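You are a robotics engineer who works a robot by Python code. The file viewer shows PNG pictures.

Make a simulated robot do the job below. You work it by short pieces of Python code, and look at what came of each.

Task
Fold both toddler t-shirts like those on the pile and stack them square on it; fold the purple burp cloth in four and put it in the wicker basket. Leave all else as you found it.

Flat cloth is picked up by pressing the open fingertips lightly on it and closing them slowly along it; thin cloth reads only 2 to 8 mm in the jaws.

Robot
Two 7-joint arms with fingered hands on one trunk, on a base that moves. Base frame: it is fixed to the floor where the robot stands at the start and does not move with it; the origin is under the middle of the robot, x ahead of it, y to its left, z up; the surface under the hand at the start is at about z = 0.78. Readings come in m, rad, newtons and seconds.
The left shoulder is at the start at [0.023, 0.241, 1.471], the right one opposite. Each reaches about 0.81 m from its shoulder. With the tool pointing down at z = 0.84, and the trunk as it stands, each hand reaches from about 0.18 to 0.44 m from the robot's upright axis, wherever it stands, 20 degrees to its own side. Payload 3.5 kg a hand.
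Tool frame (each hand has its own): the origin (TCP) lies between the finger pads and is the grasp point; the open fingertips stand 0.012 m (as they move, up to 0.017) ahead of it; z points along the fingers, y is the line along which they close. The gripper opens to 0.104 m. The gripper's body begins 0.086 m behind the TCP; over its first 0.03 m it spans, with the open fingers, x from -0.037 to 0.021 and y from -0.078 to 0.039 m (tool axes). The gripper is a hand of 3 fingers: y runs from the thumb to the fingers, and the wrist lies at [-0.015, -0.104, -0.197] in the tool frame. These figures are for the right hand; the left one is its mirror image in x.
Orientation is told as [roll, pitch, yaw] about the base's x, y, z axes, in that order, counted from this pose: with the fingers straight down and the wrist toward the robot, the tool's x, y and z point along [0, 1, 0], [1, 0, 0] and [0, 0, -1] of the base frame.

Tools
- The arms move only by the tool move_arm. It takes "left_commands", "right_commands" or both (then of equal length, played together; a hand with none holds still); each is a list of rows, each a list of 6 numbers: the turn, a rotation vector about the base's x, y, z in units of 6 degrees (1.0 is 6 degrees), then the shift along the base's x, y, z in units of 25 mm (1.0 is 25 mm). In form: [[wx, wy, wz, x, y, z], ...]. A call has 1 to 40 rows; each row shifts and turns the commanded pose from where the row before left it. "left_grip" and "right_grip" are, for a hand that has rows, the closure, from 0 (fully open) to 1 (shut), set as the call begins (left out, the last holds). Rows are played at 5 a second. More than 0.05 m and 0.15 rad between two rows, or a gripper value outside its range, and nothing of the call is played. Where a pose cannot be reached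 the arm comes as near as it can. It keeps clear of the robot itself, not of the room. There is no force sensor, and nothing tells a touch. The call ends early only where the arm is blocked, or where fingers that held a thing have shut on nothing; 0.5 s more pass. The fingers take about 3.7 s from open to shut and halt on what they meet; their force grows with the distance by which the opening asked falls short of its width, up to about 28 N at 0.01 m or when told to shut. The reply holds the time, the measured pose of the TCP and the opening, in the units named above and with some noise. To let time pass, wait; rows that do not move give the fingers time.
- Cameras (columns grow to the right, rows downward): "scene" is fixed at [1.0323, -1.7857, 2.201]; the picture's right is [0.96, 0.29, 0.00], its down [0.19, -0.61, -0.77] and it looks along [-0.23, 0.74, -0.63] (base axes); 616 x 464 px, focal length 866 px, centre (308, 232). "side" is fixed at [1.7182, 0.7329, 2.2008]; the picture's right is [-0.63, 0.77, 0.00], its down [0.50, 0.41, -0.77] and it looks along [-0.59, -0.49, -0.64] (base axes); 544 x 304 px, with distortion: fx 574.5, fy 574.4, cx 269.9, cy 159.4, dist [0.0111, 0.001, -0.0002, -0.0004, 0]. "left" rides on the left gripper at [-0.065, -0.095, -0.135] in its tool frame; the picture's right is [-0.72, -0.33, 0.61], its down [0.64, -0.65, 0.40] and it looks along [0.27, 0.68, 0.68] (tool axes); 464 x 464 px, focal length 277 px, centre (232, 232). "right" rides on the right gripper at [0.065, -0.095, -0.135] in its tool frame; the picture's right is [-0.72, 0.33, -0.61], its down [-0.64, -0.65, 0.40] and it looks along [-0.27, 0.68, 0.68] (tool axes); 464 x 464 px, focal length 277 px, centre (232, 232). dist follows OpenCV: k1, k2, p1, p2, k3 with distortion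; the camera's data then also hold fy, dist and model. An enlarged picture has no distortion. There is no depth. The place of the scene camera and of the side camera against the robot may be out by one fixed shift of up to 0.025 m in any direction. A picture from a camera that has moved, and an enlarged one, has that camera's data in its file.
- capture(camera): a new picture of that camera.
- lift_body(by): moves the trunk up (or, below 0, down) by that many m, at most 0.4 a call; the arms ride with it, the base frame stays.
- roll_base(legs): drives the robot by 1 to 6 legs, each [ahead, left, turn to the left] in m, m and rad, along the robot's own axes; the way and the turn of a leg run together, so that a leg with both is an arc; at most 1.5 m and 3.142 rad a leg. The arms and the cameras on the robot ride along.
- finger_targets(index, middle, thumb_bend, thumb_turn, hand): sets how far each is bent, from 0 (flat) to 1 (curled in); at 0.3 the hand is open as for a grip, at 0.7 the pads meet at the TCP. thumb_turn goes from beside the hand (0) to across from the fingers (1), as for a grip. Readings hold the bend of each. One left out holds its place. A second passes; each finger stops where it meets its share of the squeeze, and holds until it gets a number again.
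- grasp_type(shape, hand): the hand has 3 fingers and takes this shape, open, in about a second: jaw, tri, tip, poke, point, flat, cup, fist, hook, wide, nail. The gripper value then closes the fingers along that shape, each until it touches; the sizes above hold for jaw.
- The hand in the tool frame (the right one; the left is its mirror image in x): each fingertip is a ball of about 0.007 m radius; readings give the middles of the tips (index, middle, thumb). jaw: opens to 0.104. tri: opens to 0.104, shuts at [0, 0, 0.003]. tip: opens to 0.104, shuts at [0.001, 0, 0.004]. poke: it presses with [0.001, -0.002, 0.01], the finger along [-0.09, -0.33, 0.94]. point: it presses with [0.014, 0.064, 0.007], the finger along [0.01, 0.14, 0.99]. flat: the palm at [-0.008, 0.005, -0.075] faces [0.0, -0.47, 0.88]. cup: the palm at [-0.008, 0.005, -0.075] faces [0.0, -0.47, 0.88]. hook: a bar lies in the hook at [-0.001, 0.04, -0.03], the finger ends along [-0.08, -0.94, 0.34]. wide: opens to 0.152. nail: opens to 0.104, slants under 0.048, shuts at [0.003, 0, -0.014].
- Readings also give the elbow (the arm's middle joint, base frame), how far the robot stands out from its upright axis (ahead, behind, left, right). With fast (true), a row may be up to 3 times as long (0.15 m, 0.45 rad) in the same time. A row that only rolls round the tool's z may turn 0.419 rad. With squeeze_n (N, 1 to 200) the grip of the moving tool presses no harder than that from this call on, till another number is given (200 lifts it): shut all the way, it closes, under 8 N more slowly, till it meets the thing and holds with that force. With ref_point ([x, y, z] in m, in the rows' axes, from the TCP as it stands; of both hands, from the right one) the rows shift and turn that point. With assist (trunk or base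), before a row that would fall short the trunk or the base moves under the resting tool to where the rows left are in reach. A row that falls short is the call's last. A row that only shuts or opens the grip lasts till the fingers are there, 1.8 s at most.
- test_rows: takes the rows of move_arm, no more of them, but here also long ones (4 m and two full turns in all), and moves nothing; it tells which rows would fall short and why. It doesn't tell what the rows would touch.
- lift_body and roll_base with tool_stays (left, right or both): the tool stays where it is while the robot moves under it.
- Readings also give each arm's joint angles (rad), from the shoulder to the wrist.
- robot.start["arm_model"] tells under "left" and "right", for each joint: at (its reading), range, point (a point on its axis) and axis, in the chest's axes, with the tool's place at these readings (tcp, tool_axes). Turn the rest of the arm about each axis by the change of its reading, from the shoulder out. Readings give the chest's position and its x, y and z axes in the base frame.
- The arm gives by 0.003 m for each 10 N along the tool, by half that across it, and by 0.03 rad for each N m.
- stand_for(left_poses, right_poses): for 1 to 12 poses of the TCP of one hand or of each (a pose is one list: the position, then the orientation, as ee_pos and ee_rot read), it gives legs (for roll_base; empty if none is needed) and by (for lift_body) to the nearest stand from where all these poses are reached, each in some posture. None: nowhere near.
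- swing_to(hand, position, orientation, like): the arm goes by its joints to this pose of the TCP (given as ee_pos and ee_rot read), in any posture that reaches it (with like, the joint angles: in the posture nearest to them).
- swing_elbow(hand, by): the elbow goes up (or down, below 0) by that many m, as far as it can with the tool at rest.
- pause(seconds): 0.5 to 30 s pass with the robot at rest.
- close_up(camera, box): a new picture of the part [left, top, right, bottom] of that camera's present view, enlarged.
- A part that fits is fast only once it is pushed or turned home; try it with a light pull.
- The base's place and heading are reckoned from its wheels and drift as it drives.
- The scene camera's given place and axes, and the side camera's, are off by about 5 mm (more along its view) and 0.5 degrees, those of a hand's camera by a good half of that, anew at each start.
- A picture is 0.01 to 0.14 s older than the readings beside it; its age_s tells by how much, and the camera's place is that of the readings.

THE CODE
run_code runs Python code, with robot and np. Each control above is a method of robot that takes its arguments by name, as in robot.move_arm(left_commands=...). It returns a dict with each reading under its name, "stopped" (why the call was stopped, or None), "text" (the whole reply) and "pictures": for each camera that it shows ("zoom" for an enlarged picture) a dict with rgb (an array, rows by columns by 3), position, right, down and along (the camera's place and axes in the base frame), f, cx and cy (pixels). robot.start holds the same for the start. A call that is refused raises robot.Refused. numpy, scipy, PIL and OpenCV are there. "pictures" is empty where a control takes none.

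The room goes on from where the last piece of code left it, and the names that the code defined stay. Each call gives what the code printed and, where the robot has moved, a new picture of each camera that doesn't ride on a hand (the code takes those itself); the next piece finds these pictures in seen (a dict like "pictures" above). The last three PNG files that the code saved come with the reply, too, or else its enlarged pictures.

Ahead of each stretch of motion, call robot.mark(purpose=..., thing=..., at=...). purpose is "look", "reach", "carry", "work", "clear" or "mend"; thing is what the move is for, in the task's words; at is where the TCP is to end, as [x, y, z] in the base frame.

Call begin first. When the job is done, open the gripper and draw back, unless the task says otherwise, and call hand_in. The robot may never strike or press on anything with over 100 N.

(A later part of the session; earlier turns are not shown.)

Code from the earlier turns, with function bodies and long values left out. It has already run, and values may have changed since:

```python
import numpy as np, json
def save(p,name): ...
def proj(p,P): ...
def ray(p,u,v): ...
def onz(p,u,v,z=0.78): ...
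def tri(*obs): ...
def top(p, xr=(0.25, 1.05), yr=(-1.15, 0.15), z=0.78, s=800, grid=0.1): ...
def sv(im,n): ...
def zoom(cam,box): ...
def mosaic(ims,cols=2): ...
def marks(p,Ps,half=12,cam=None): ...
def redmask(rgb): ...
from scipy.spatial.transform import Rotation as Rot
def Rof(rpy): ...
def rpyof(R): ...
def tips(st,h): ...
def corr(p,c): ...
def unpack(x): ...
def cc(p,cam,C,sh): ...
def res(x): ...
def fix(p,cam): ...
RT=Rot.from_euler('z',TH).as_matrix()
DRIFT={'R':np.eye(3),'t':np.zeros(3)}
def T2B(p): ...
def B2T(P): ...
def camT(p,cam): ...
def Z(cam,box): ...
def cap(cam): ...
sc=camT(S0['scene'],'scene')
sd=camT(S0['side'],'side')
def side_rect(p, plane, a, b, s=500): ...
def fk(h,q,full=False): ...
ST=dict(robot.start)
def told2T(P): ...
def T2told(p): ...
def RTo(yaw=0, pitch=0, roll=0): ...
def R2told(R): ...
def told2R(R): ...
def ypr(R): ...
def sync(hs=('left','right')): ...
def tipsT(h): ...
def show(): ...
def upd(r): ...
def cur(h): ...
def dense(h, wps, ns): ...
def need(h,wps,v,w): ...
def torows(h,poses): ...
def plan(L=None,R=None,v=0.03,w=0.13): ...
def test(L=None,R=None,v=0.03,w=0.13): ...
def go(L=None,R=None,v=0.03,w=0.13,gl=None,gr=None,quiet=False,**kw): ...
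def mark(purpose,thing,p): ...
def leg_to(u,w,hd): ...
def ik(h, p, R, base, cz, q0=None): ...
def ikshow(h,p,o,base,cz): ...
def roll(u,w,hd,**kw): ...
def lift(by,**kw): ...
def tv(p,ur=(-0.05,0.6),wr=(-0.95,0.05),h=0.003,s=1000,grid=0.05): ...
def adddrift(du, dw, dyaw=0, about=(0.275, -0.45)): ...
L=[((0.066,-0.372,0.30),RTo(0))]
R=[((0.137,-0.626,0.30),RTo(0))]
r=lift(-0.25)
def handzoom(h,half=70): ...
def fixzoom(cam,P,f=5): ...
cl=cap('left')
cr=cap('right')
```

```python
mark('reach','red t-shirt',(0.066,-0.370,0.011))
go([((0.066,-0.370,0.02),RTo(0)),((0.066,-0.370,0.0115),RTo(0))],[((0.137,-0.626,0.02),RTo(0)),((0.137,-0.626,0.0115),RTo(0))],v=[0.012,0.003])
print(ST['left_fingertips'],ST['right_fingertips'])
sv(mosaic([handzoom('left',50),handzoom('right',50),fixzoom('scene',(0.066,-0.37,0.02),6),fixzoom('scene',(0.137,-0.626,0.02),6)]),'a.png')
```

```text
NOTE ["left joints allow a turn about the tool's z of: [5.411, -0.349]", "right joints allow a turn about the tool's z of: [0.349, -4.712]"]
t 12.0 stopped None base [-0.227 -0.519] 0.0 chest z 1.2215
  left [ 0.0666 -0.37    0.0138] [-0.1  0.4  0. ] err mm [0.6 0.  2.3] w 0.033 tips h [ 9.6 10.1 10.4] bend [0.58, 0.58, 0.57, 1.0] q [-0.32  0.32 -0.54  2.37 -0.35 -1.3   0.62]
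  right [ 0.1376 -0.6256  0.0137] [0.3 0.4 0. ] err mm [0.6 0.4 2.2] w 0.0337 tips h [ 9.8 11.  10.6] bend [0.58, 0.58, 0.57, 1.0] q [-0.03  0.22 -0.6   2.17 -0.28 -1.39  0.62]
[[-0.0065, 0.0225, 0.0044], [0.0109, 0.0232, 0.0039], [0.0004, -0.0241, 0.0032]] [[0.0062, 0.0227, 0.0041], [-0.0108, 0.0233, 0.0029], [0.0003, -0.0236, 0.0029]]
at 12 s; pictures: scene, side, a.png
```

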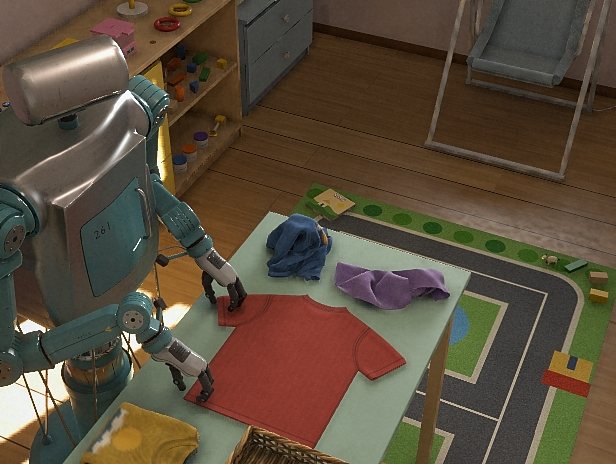

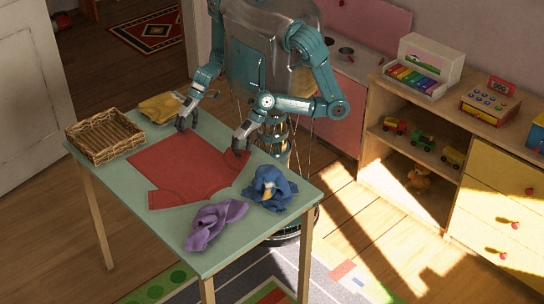

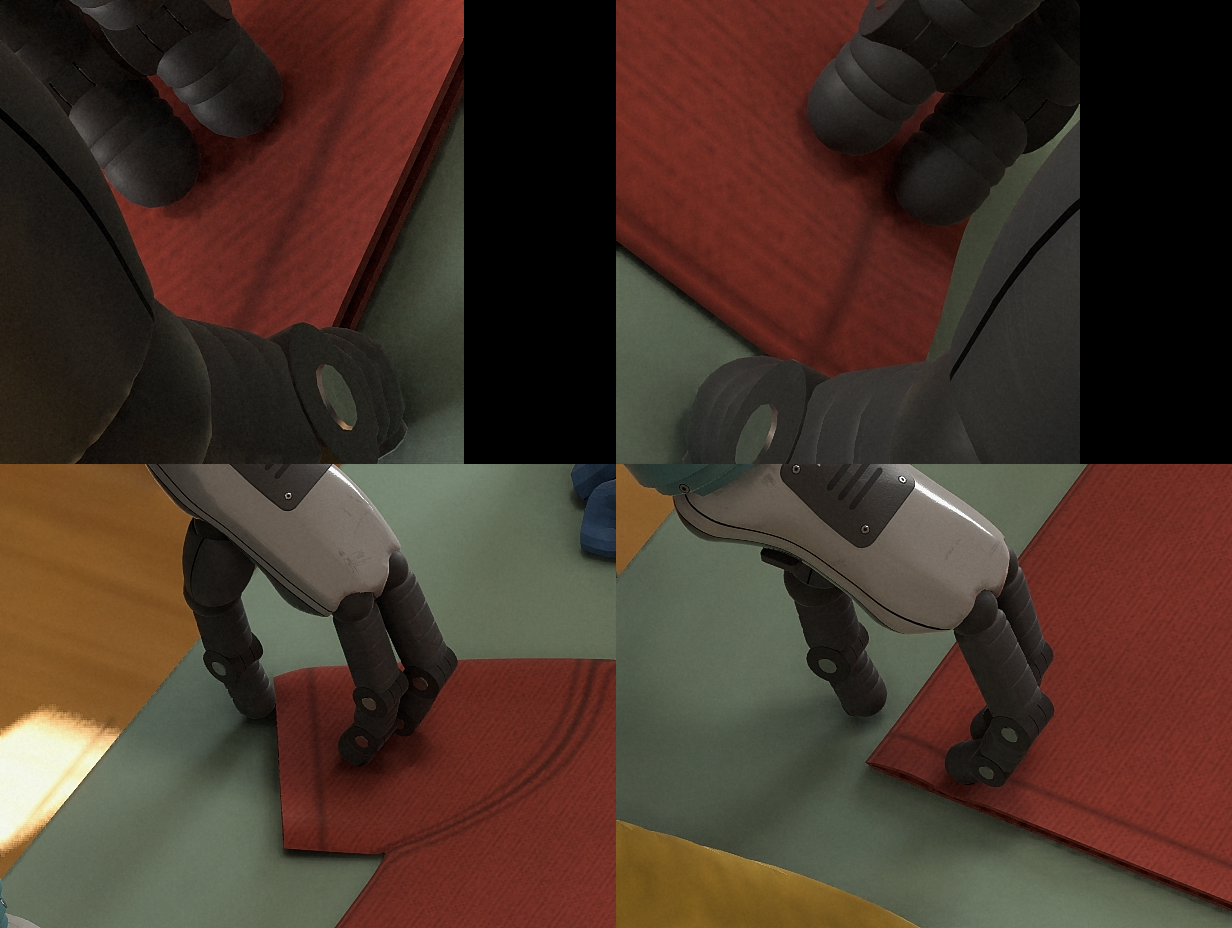

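```python
mark('work','red t-shirt',(0.08,-0.370,0.012))
go([((0.068,-0.370,0.0118),RTo(0,3)),((0.080,-0.370,0.0118),RTo(0,3))]+[((0.080,-0.370,0.0118),RTo(0,3))]*3,[((0.139,-0.626,0.0118),RTo(0,3)),((0.151,-0.626,0.0118),RTo(0,3))]+[((0.151,-0.626,0.0118),RTo(0,3))]*3,v=0.0025,gl=1,gr=1)
print(ST['left_fingertips'],ST['right_fingertips'])
sv(mosaic([handzoom('left',50),handzoom('right',50),fixzoom('scene',(0.066,-0.37,0.02),6),fixzoom('scene',(0.137,-0.626,0.02),6)]),'a.png')
```

```text
NOTE ["left joints allow a turn about the tool's z of: [5.411, -0.349]", "right joints allow a turn about the tool's z of: [0.349, -4.887]"]
t 14.3 stopped None base [-0.227 -0.519] 0.0 chest z 1.2213
  left [ 0.0803 -0.3702  0.014 ] [-0.   2.8 -0.2] err mm [ 0.3 -0.2  2.2] w 0.0 tips h [10.   9.9  9.5] bend [0.7, 0.71, 0.7, 1.0] q [-0.3   0.31 -0.53  2.34 -0.36 -1.25  0.64]
  right [ 0.1511 -0.6246  0.0145] [0.4 3.2 0.1] err mm [0.1 1.4 2.7] w 0.0 tips h [11.  10.3 10.2] bend [0.7, 0.71, 0.7, 1.0] q [-0.02  0.22 -0.6   2.14 -0.3  -1.33  0.63]
[[-0.0066, 0.0023, 0.0041], [0.0122, 0.0013, 0.0041], [0.0015, -0.0072, 0.0041]] [[0.0063, 0.0024, 0.0037], [-0.01, 0.0011, 0.0042], [-0.0009, -0.01, 0.0037]]
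at 15 s; pictures: scene, side, a.png
```

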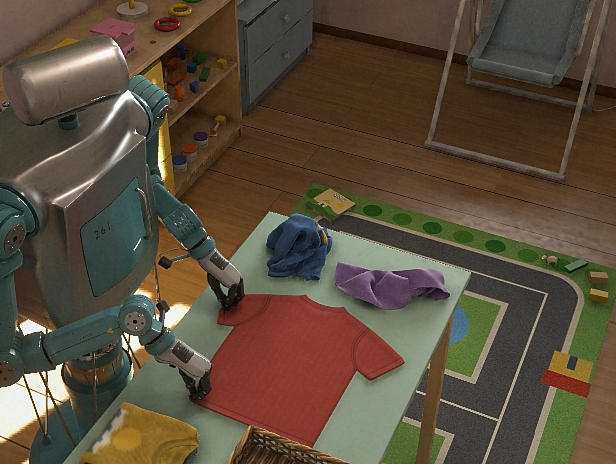

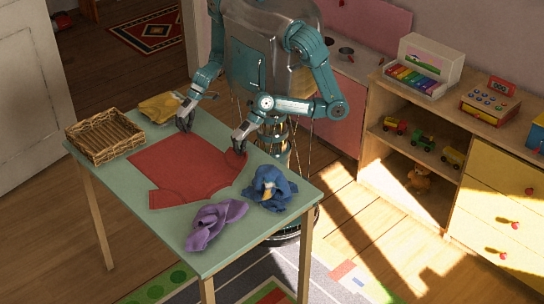

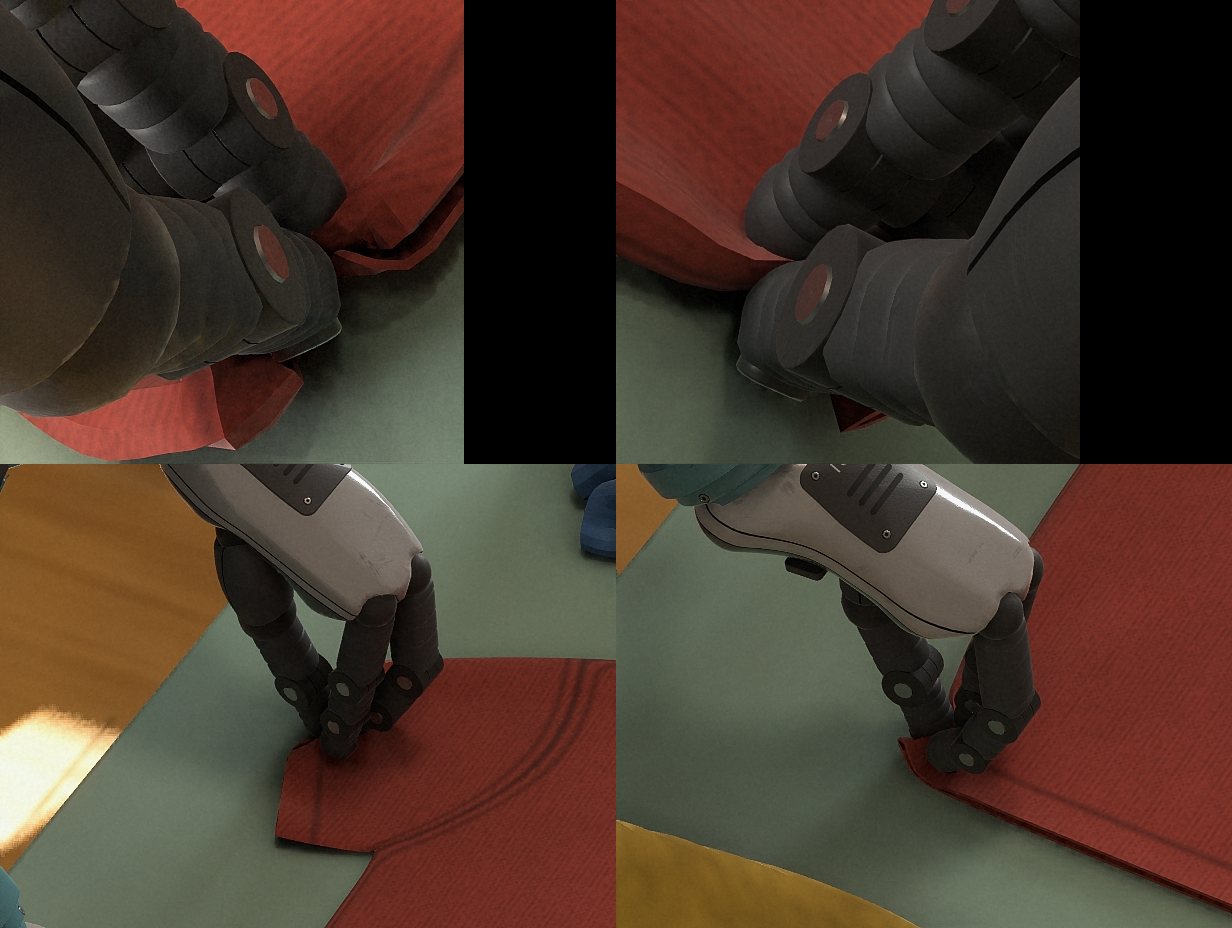

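```python
def both(ur=(-0.02,0.58),wr=(-0.72,-0.18),h=0.003,s=1100,cams=('scene','side')):
    out=[]
    for cam in cams:
        p=sc if cam=='scene' else sd; H,W=p['rgb'].shape[:2]
        uv=proj(p,np.array([[u,w,h] for u in ur for w in wr]))
        b=[max(uv[:,0].min(),0),max(uv[:,1].min(),0),min(uv[:,0].max(),W),min(uv[:,1].max(),H)]
        out.append(top(Z(cam,b),ur,wr,h,s,0.05))
    return np.hstack(out)
sv(both(),'a.png')
```

```text
at 15 s; pictures: a.png
```

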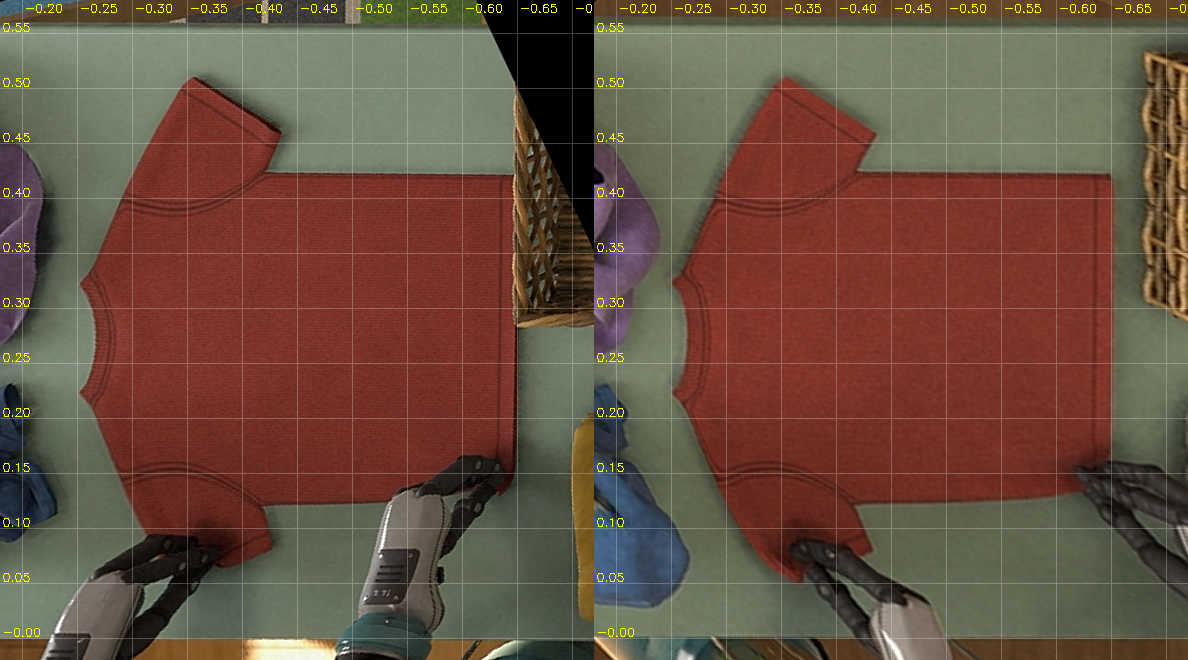

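```python
def arc(p0,p1,htop,o0,o1,n=12,a0=0,a1=1):
    p0=np.array(p0,float);p1=np.array(p1,float);out=[]
    for i in range(1,n+1):
        s=i/n
        if s<=a0+1e-9 or s>a1+1e-9: continue
        k=(1-np.cos(np.pi*s))/2; p=p0+(p1-p0)*k
        p[2]=p[2]+(htop-(p0[2]+p1[2])/2)*np.sin(np.pi*s)
        out.append((p,RTo(*(np.array(o0,float)+(np.array(o1,float)-np.array(o0,float))*s))))
    return out
aL=dict(p0=(0.080,-0.370,0.0125),p1=(0.293,-0.372,0.028),htop=0.105,o0=(0,3),o1=(0,-28),n=14)
aR=dict(p0=(0.151,-0.626,0.0125),p1=(0.224,-0.626,0.025),htop=0.050,o0=(0,3),o1=(0,-28),n=14)
t=test(arc(**aL),arc(**aR))
mark('work','red t-shirt',aL['p1'])
go(arc(**aL,a1=0.5),arc(**aR,a1=0.5))
sv(mosaic([cap('left'),cap('right'),fixzoom('scene',(0.2,-0.48,0.03),2.5),fixzoom('side',(0.2,-0.48,0.03),3)]),'a.png')
```

```text
TEST 14 every row is in reach
left fingertips at the last pose, as now bent (base frame): [[0.639, -0.481, 0.803], [0.64, -0.464, 0.803], [0.631, -0.472, 0.807]]
right fingertips at the last pose, as now bent (base frame): [[0.537, -0.71, 0.799], [0.533, -0.725, 0.8], [0.526, -0.715, 0.805]]
NOTE ["left joints allow a turn about the tool's z of: [4.014, -0.175]", "right joints allow a turn about the tool's z of: [0.698, -3.84]"]
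t 16.8 stopped None base [-0.227 -0.519] 0.0 chest z 1.2212
  left [ 0.1863 -0.3712  0.1054] [ -0.1 -12.7  -0.1] err mm [-0.2 -0.2  0.4] w 0.0 tips h [101.1 101.4 102.7] bend [0.7, 0.71, 0.7, 1.0] q [ 0.39  0.23 -0.46  2.16  0.15 -1.92  0.55]
  right [ 0.1875 -0.626   0.0495] [  0.3 -12.7   0.1] err mm [ 0.   0.  -0.5] w 0.0 tips h [45.4 45.3 48.1] bend [0.7, 0.71, 0.7, 1.0] q [ 0.35  0.21 -0.58  2.01  0.07 -1.73  0.62]
at 17 s; pictures: scene, side, a.png
```

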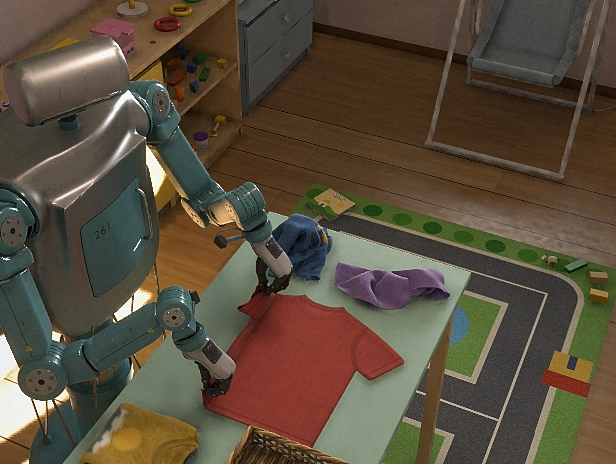

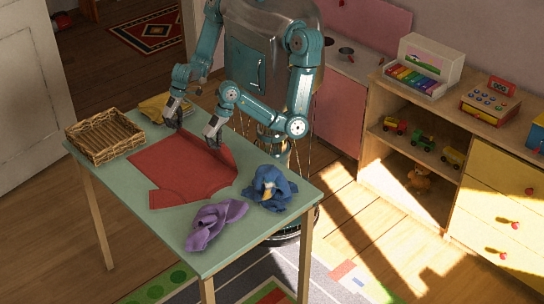

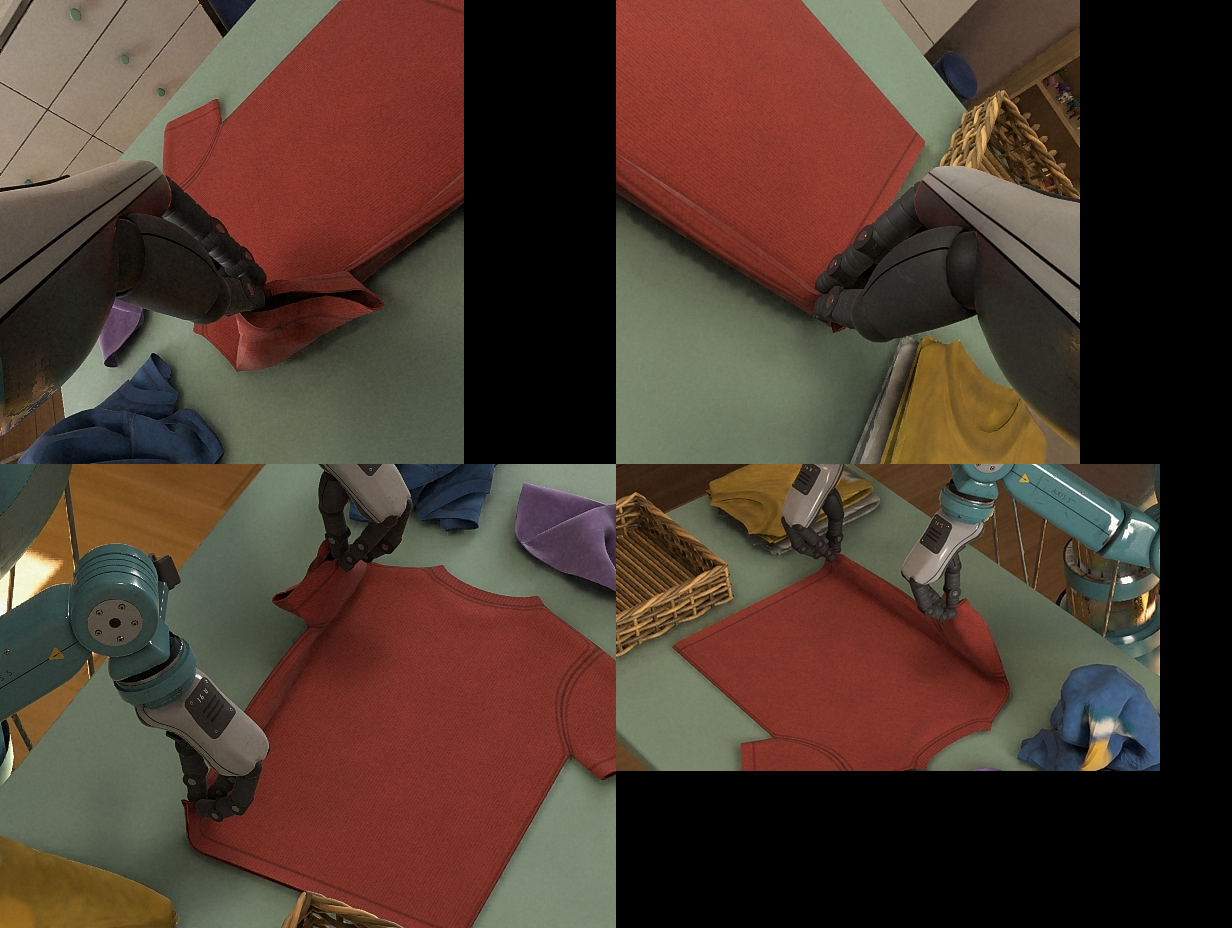

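```python
go(arc(**aL,a0=0.5),arc(**aR,a0=0.5))
sv(mosaic([cap('left'),cap('right'),fixzoom('scene',(0.2,-0.48,0.03),2.5),fixzoom('side',(0.2,-0.48,0.03),3)]),'a.png')
sv(both(h=0.008),'b.png')
```

```text
NOTE ["left joints allow a turn about the tool's z of: [1.222, -1.222]", "right joints allow a turn about the tool's z of: [1.571, -1.745]"]
t 18.8 stopped None base [-0.227 -0.519] 0.0 chest z 1.2211
  left [ 0.2919 -0.3716  0.0281] [ -0.1 -28.1  -0.1] err mm [-1.1  0.4  0.1] w 0.0 tips h [23.8 23.6 27.6] bend [0.7, 0.71, 0.7, 1.0] q [ 0.81  0.21 -0.64  1.28  0.47 -1.62  0.52]
  right [ 0.2232 -0.6258  0.0241] [  0.4 -28.1   0.4] err mm [-0.8  0.2 -0.9] w 0.0 tips h [19.7 20.2 25.5] bend [0.7, 0.71, 0.7, 1.0] q [ 0.63  0.22 -0.66  1.59  0.4  -1.74  0.65]
at 19 s; pictures: scene, side, a.png, b.png
```

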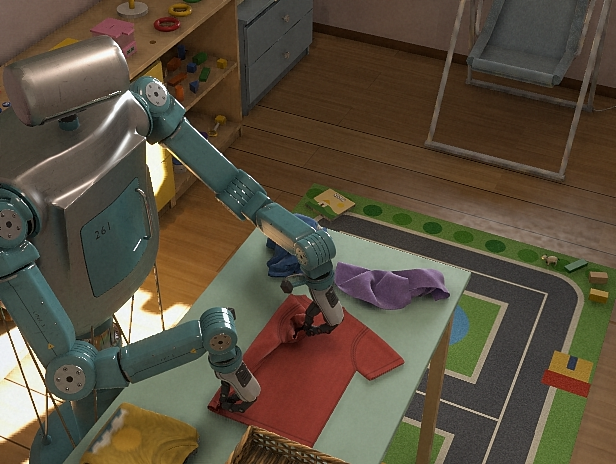

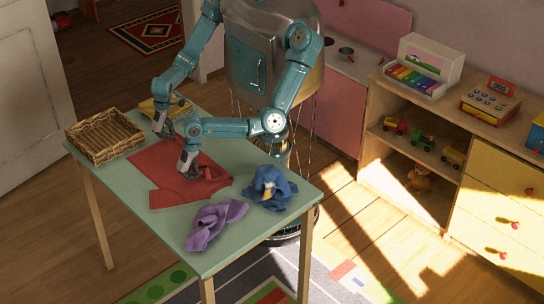

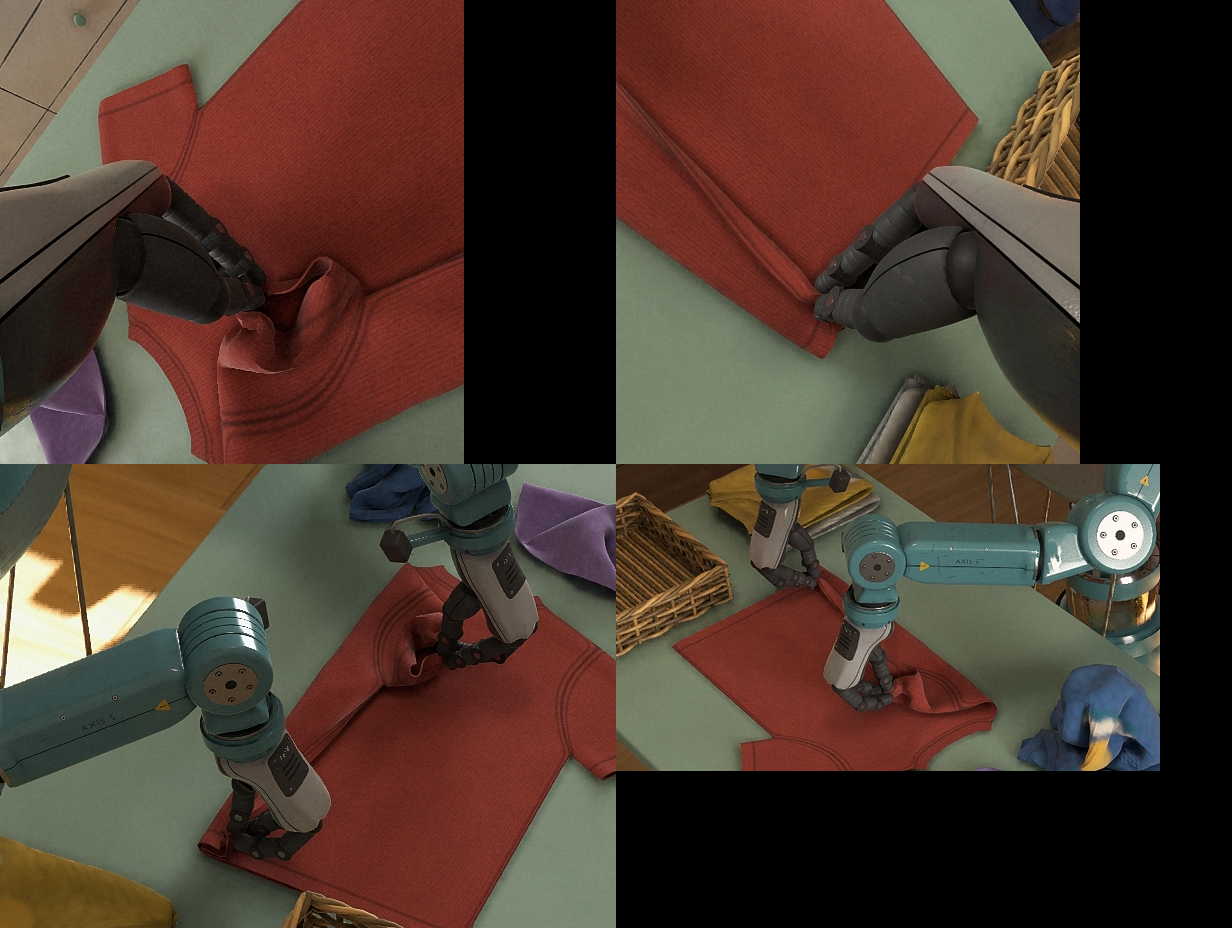

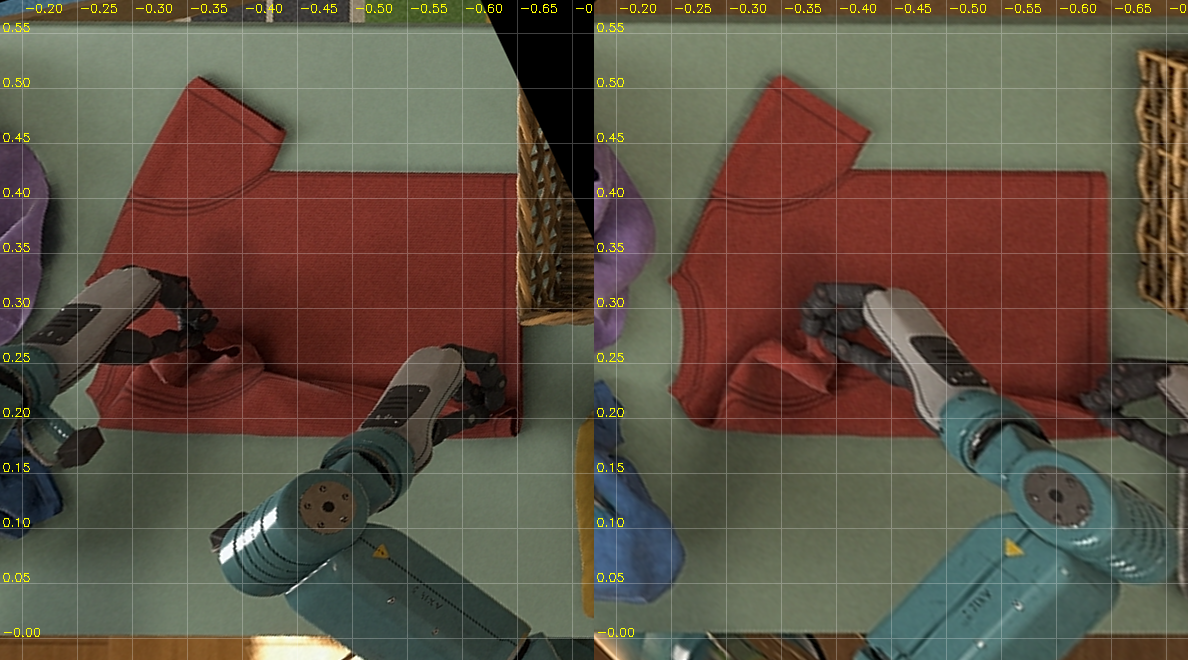

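```python
mark('clear','red t-shirt',(0.325,-0.372,0.05))
go([((0.296,-0.372,0.032),RTo(0,-26)),((0.30,-0.372,0.034),RTo(0,-22)),((0.325,-0.372,0.04),RTo(0,-14))],[((0.226,-0.626,0.029),RTo(0,-26)),((0.23,-0.626,0.031),RTo(0,-22)),((0.262,-0.626,0.033),RTo(0,-14))],v=[0.002,0.002,0.007],gl=0.75,gr=0.75)
sv(mosaic([cap('left'),cap('right'),fixzoom('scene',(0.2,-0.48,0.03),2.5),fixzoom('side',(0.2,-0.48,0.03),3)]),'a.png')
```

```text
NOTE ["left joints allow a turn about the tool's z of: [1.396, -1.396]", "right joints allow a turn about the tool's z of: [1.222, -1.92]"]
t 21.7 stopped None base [-0.227 -0.519] 0.0 chest z 1.2211
  left [ 0.3248 -0.3713  0.0403] [  0.1 -14.4   0.1] err mm [-0.2  0.7  0.3] w 0.0273 tips h [30.8 31.2 43.5] bend [0.6, 0.6, 0.6, 1.0] q [ 0.76  0.25 -0.65  1.41  0.35 -1.47  0.58]
  right [ 0.2614 -0.6262  0.0324] [  0.2 -14.    0. ] err mm [-0.6 -0.2 -0.6] w 0.0276 tips h [23.7 23.7 34.4] bend [0.6, 0.6, 0.59, 1.0] q [ 0.6   0.25 -0.69  1.67  0.25 -1.57  0.68]
at 22 s; pictures: scene, side, a.png
```

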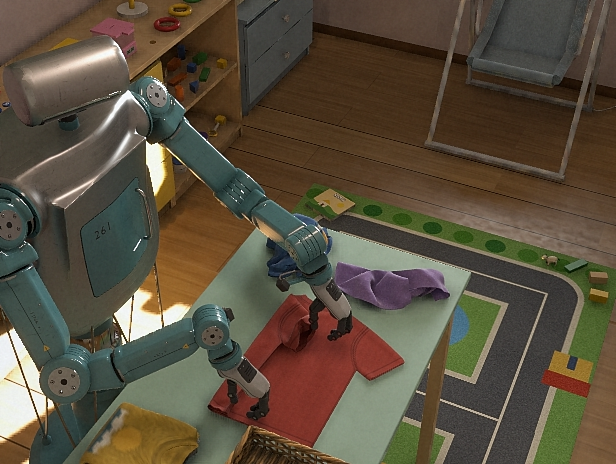

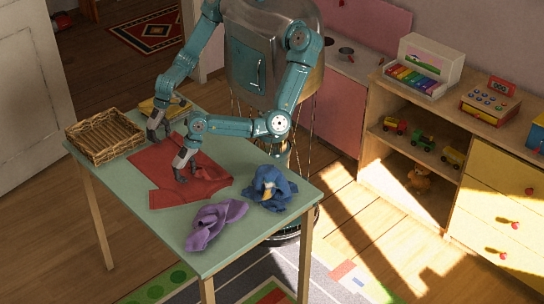

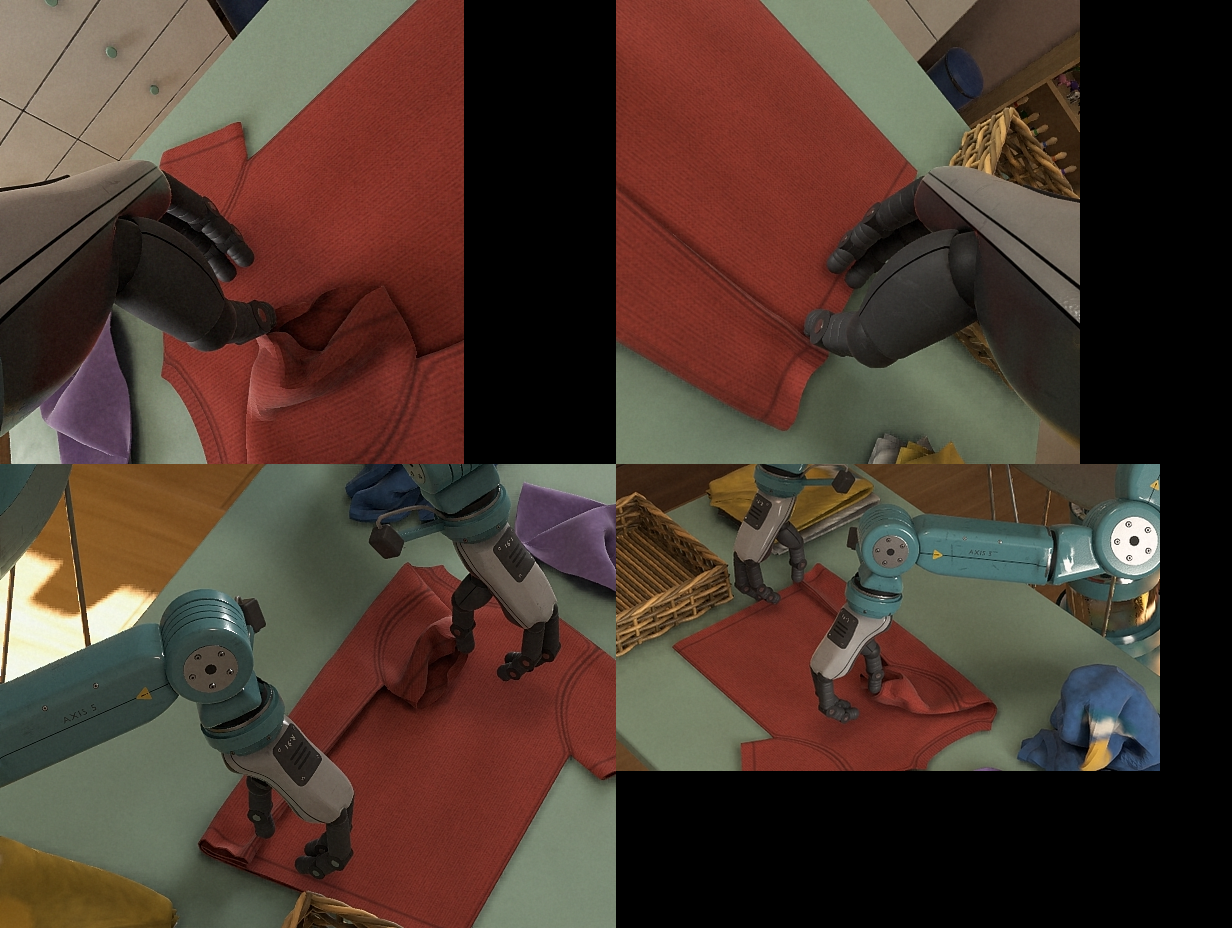

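```python
a=fixzoom('scene',(0.27,-0.37,0.02),6);b=fixzoom('side',(0.27,-0.37,0.02),6);c=Z('left',[230,250,440,460]);d=fixzoom('scene',(0.22,-0.62,0.01),6)
sv(mosaic([a,b,c,d]),'a.png')
sv(np.hstack([tv(c,(0.15,0.4),(-0.5,-0.22),0.02,1600),tv(a,(0.15,0.4),(-0.5,-0.22),0.02,1600),tv(b,(0.15,0.4),(-0.5,-0.22),0.02,1600)]),'b.png')
```

```text
at 22 s; pictures: a.png, b.png
```

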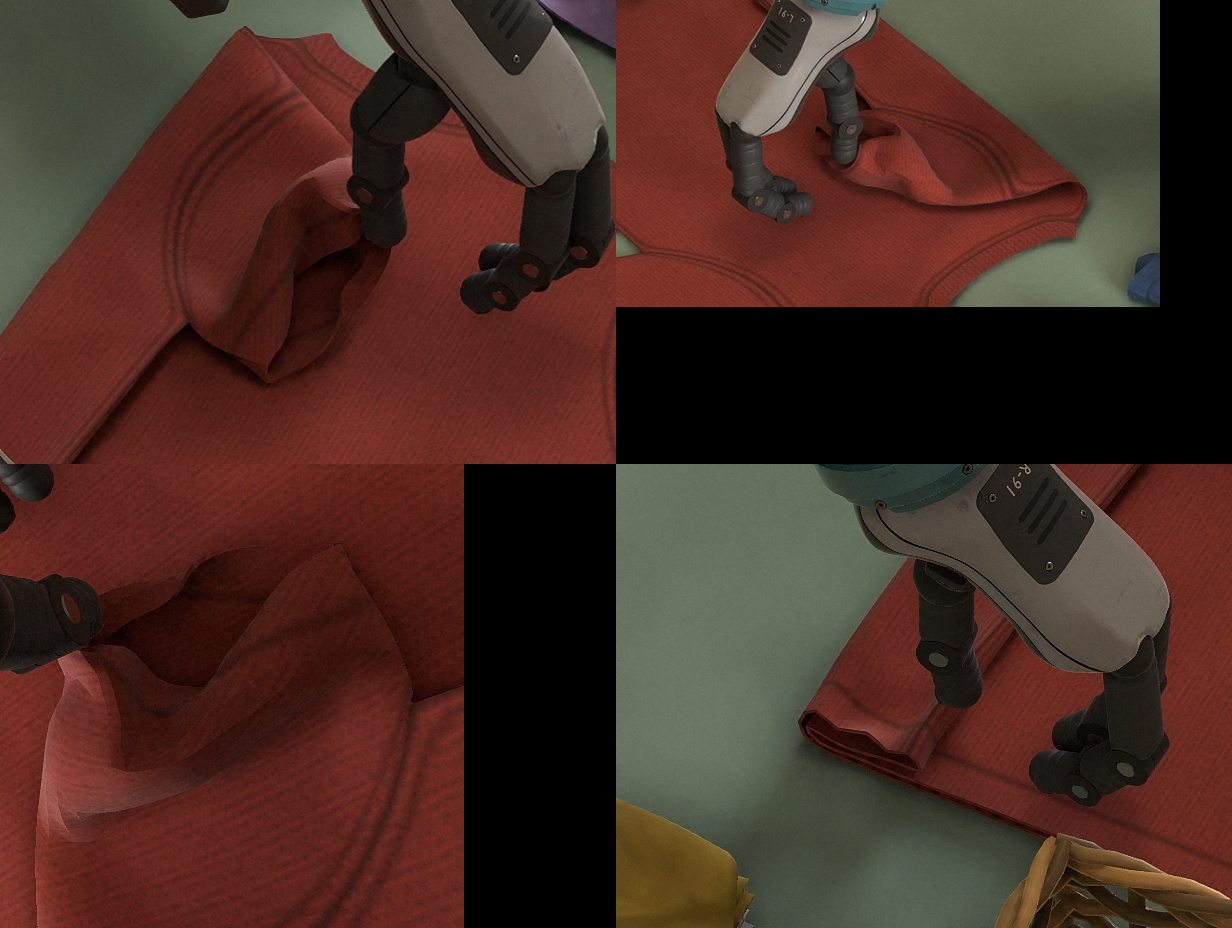

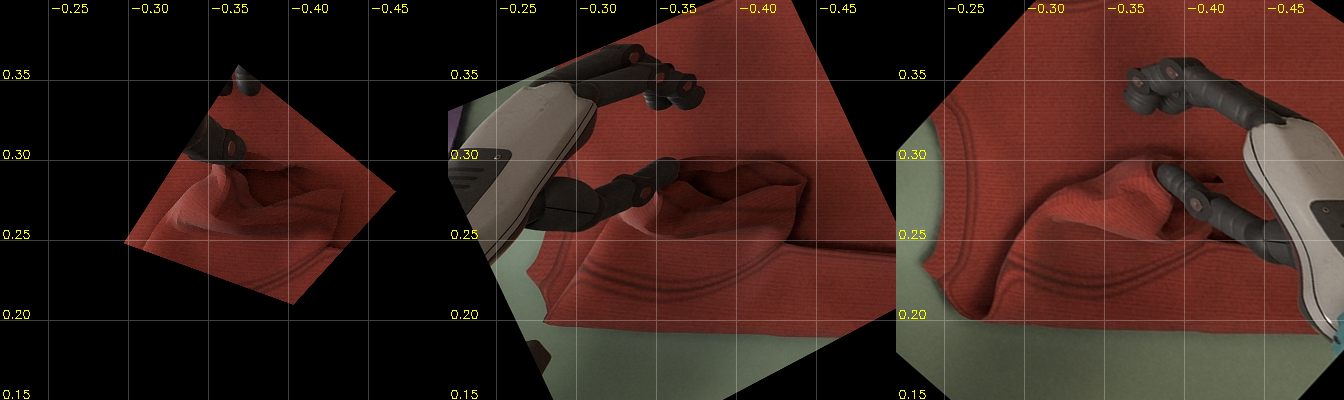

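```python
mark('work','red t-shirt',(0.335,-0.364,0.023))
L=[((0.315,-0.37,0.065),RTo(0,-8)),((0.24,-0.362,0.068),RTo(0,0)),((0.212,-0.360,0.045),RTo(0,0)),((0.218,-0.360,0.026),RTo(0,0)),((0.27,-0.362,0.023),RTo(0,0)),((0.335,-0.364,0.022),RTo(0,0))]
R=[((0.27,-0.626,0.05),RTo(0,-8)),((0.29,-0.624,0.06),RTo(0,0)),((0.30,-0.624,0.06),RTo(0,0)),((0.31,-0.624,0.06),RTo(0,0)),((0.33,-0.624,0.06),RTo(0,0)),((0.35,-0.624,0.06),RTo(0,0))]
go(L,R,v=[0.02,0.025,0.02,0.012,0.009,0.009],gl=0.75,gr=0.68)
a=fixzoom('scene',(0.27,-0.37,0.02),5);b=fixzoom('side',(0.27,-0.37,0.02),5)
sv(mosaic([a,b,cap('left'),cap('right')]),'a.png')
```

```text
NOTE ["left joints allow a turn about the tool's z of: [1.745, -1.745]", "right joints allow a turn about the tool's z of: [1.571, -1.745]"]
t 26.9 stopped None base [-0.227 -0.519] 0.0 chest z 1.2212
  left [ 0.3344 -0.3637  0.0221] [ 0.1 -0.2 -0.2] err mm [-0.6  0.3  0.1] w 0.0272 tips h [18. 18. 20.] bend [0.6, 0.6, 0.6, 1.0] q [ 0.62  0.32 -0.68  1.54  0.17 -1.23  0.68]
  right [ 0.3504 -0.6231  0.0592] [ 0.2 -0.2  0. ] err mm [ 0.4  0.9 -0.8] w 0.0337 tips h [55.1 55.4 57. ] bend [0.57, 0.57, 0.57, 1.0] q [ 0.72  0.21 -0.69  1.5   0.14 -1.33  0.66]
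at 27 s; pictures: scene, side, a.png
```

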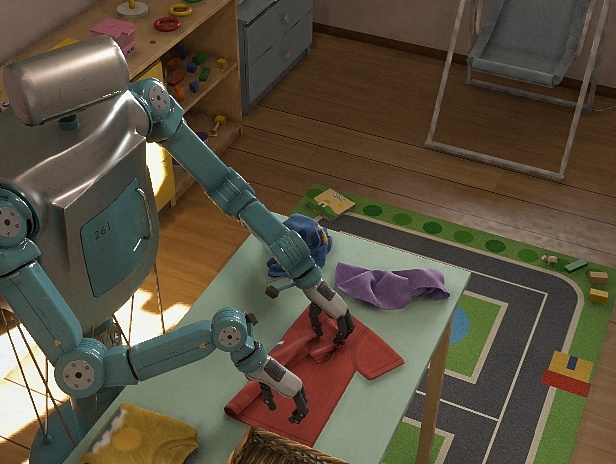

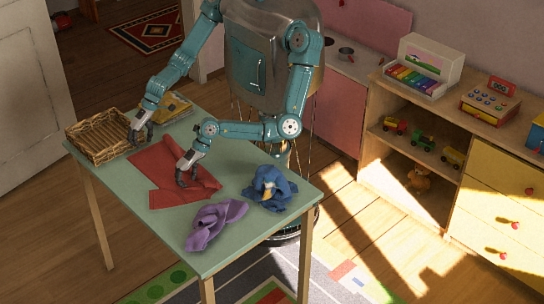

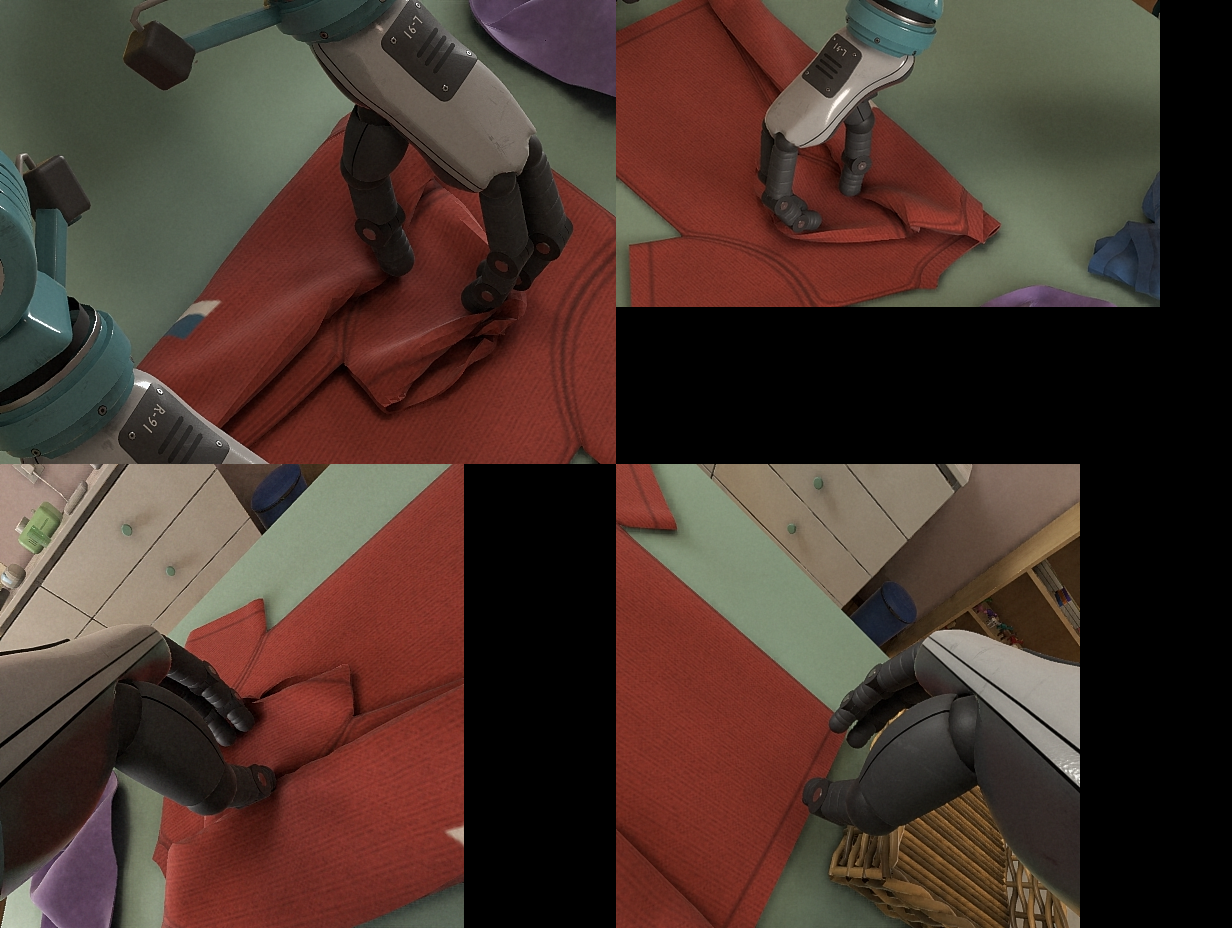

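```python
sv(both(h=0.008),'b.png')
sv(mosaic([fixzoom('scene',(0.25,-0.58,0.02),4),fixzoom('side',(0.25,-0.55,0.02),5),fixzoom('side',(0.26,-0.33,0.02),6),Z('left',[130,170,430,464])]),'a.png')
```

```text
at 27 s; pictures: b.png, a.png
```

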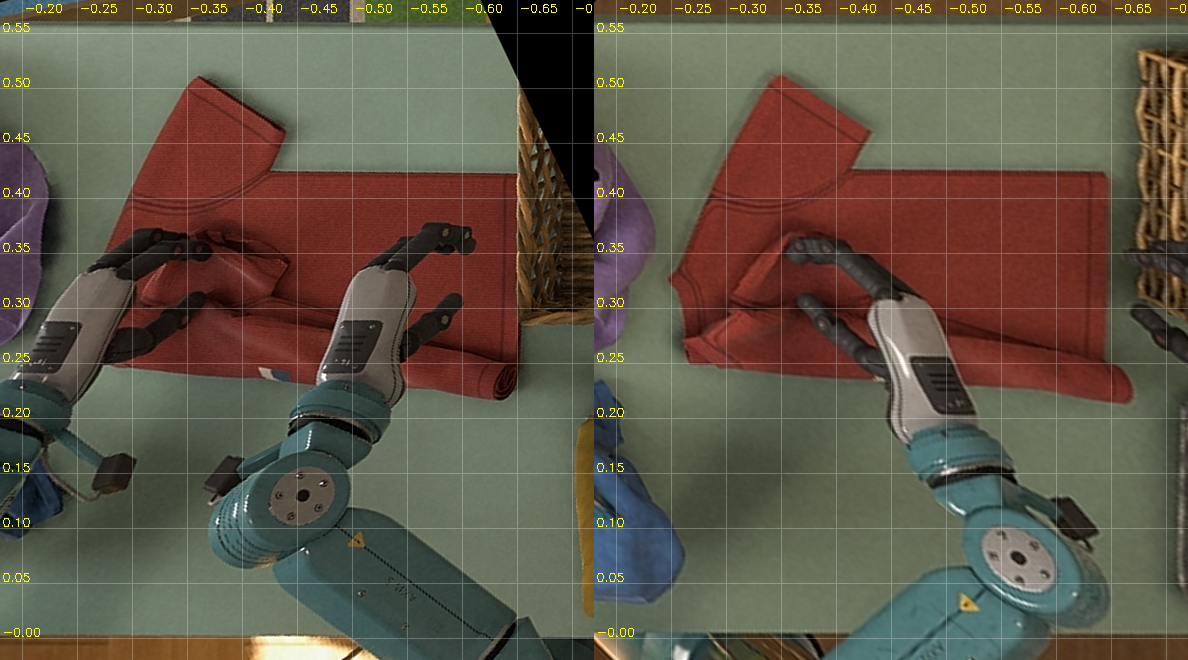

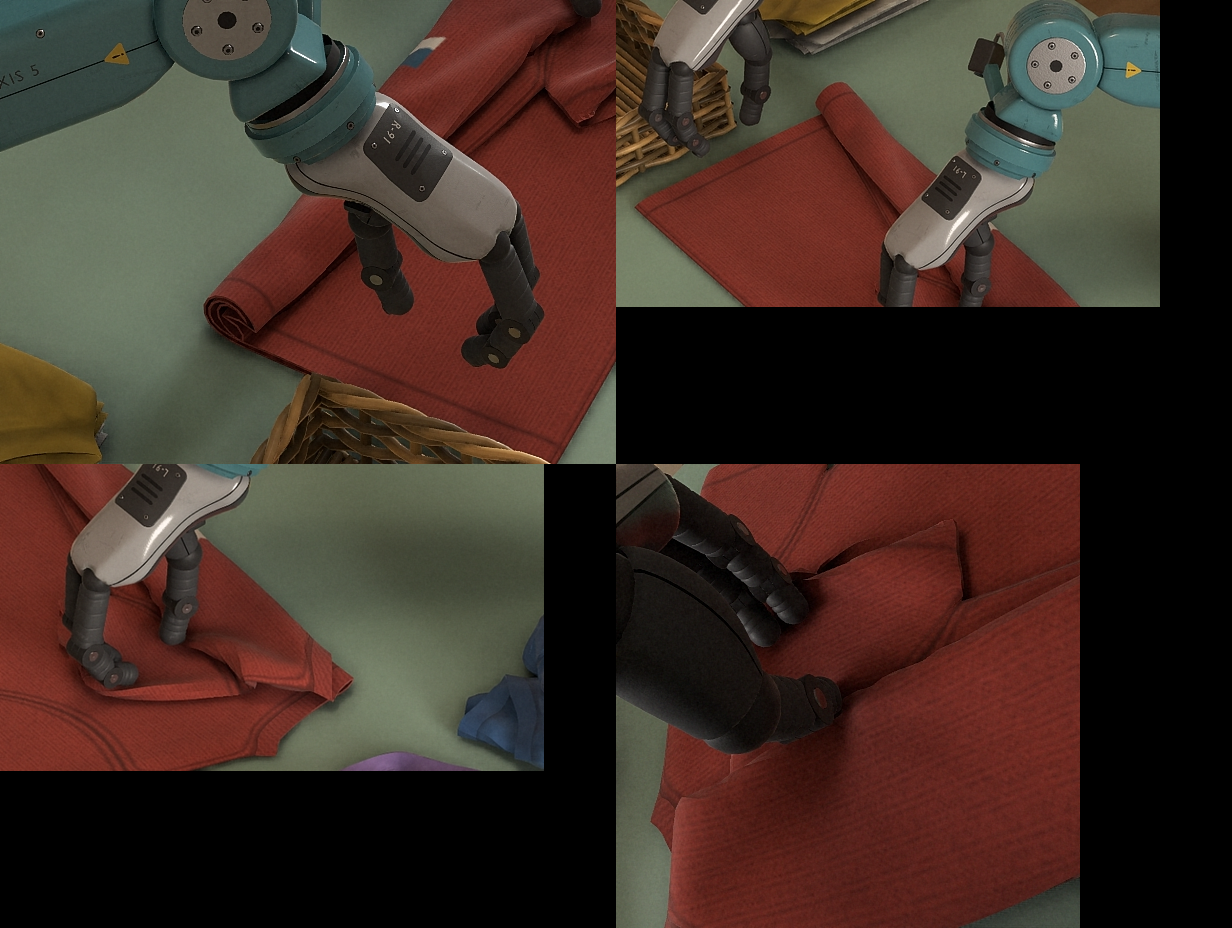

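```python
def bytip(h,i,p,R):
    t=np.array(ST[h+'_fingertips']); t=t[2] if i=='thumb' else t[:2].mean(0)
    return (np.array(p,float)-R@t,R)
print(tipsT('left'))
mark('mend','red t-shirt',(0.217,-0.36,0.025))
L=[bytip('left','thumb',(0.311,-0.3635,0.019),RTo(0,16)),bytip('left','thumb',(0.255,-0.362,0.0185),RTo(0,20))]
go(L,None,v=0.008,w=0.07)
sv(both(h=0.008),'b.png')
sv(mosaic([fixzoom('scene',(0.25,-0.5,0.02),3),fixzoom('side',(0.25,-0.55,0.02),5),fixzoom('side',(0.26,-0.33,0.02),6),cap('left')]),'a.png')
```

```text
[[ 0.35463201 -0.36993697  0.01796465]
 [ 0.35560315 -0.35213511  0.01799045]
 [ 0.31312697 -0.36329691  0.01996233]]
NOTE ["left joints allow a turn about the tool's z of: [1.396, -1.047]"]
t 29.8 stopped None base [-0.227 -0.519] 0.0 chest z 1.2209
  left [ 0.2738 -0.3618  0.0287] [ 0.1 19.9 -0.3] err mm [-0.5  0.6  0.8] w 0.0272 tips h [31.7 32.1 19.4] bend [0.6, 0.6, 0.6, 1.0] q [ 0.26  0.45 -0.7   1.91 -0.31 -1.03  0.95]
  right [ 0.3501 -0.6233  0.0592] [ 0.2 -0.2  0. ] err mm [ 0.1  0.7 -0.8] w 0.0337 tips h [55.1 55.4 57. ] bend [0.57, 0.57, 0.57, 1.0] q [ 0.72  0.21 -0.69  1.5   0.14 -1.33  0.66]
at 30 s; pictures: scene, side, b.png, a.png
```

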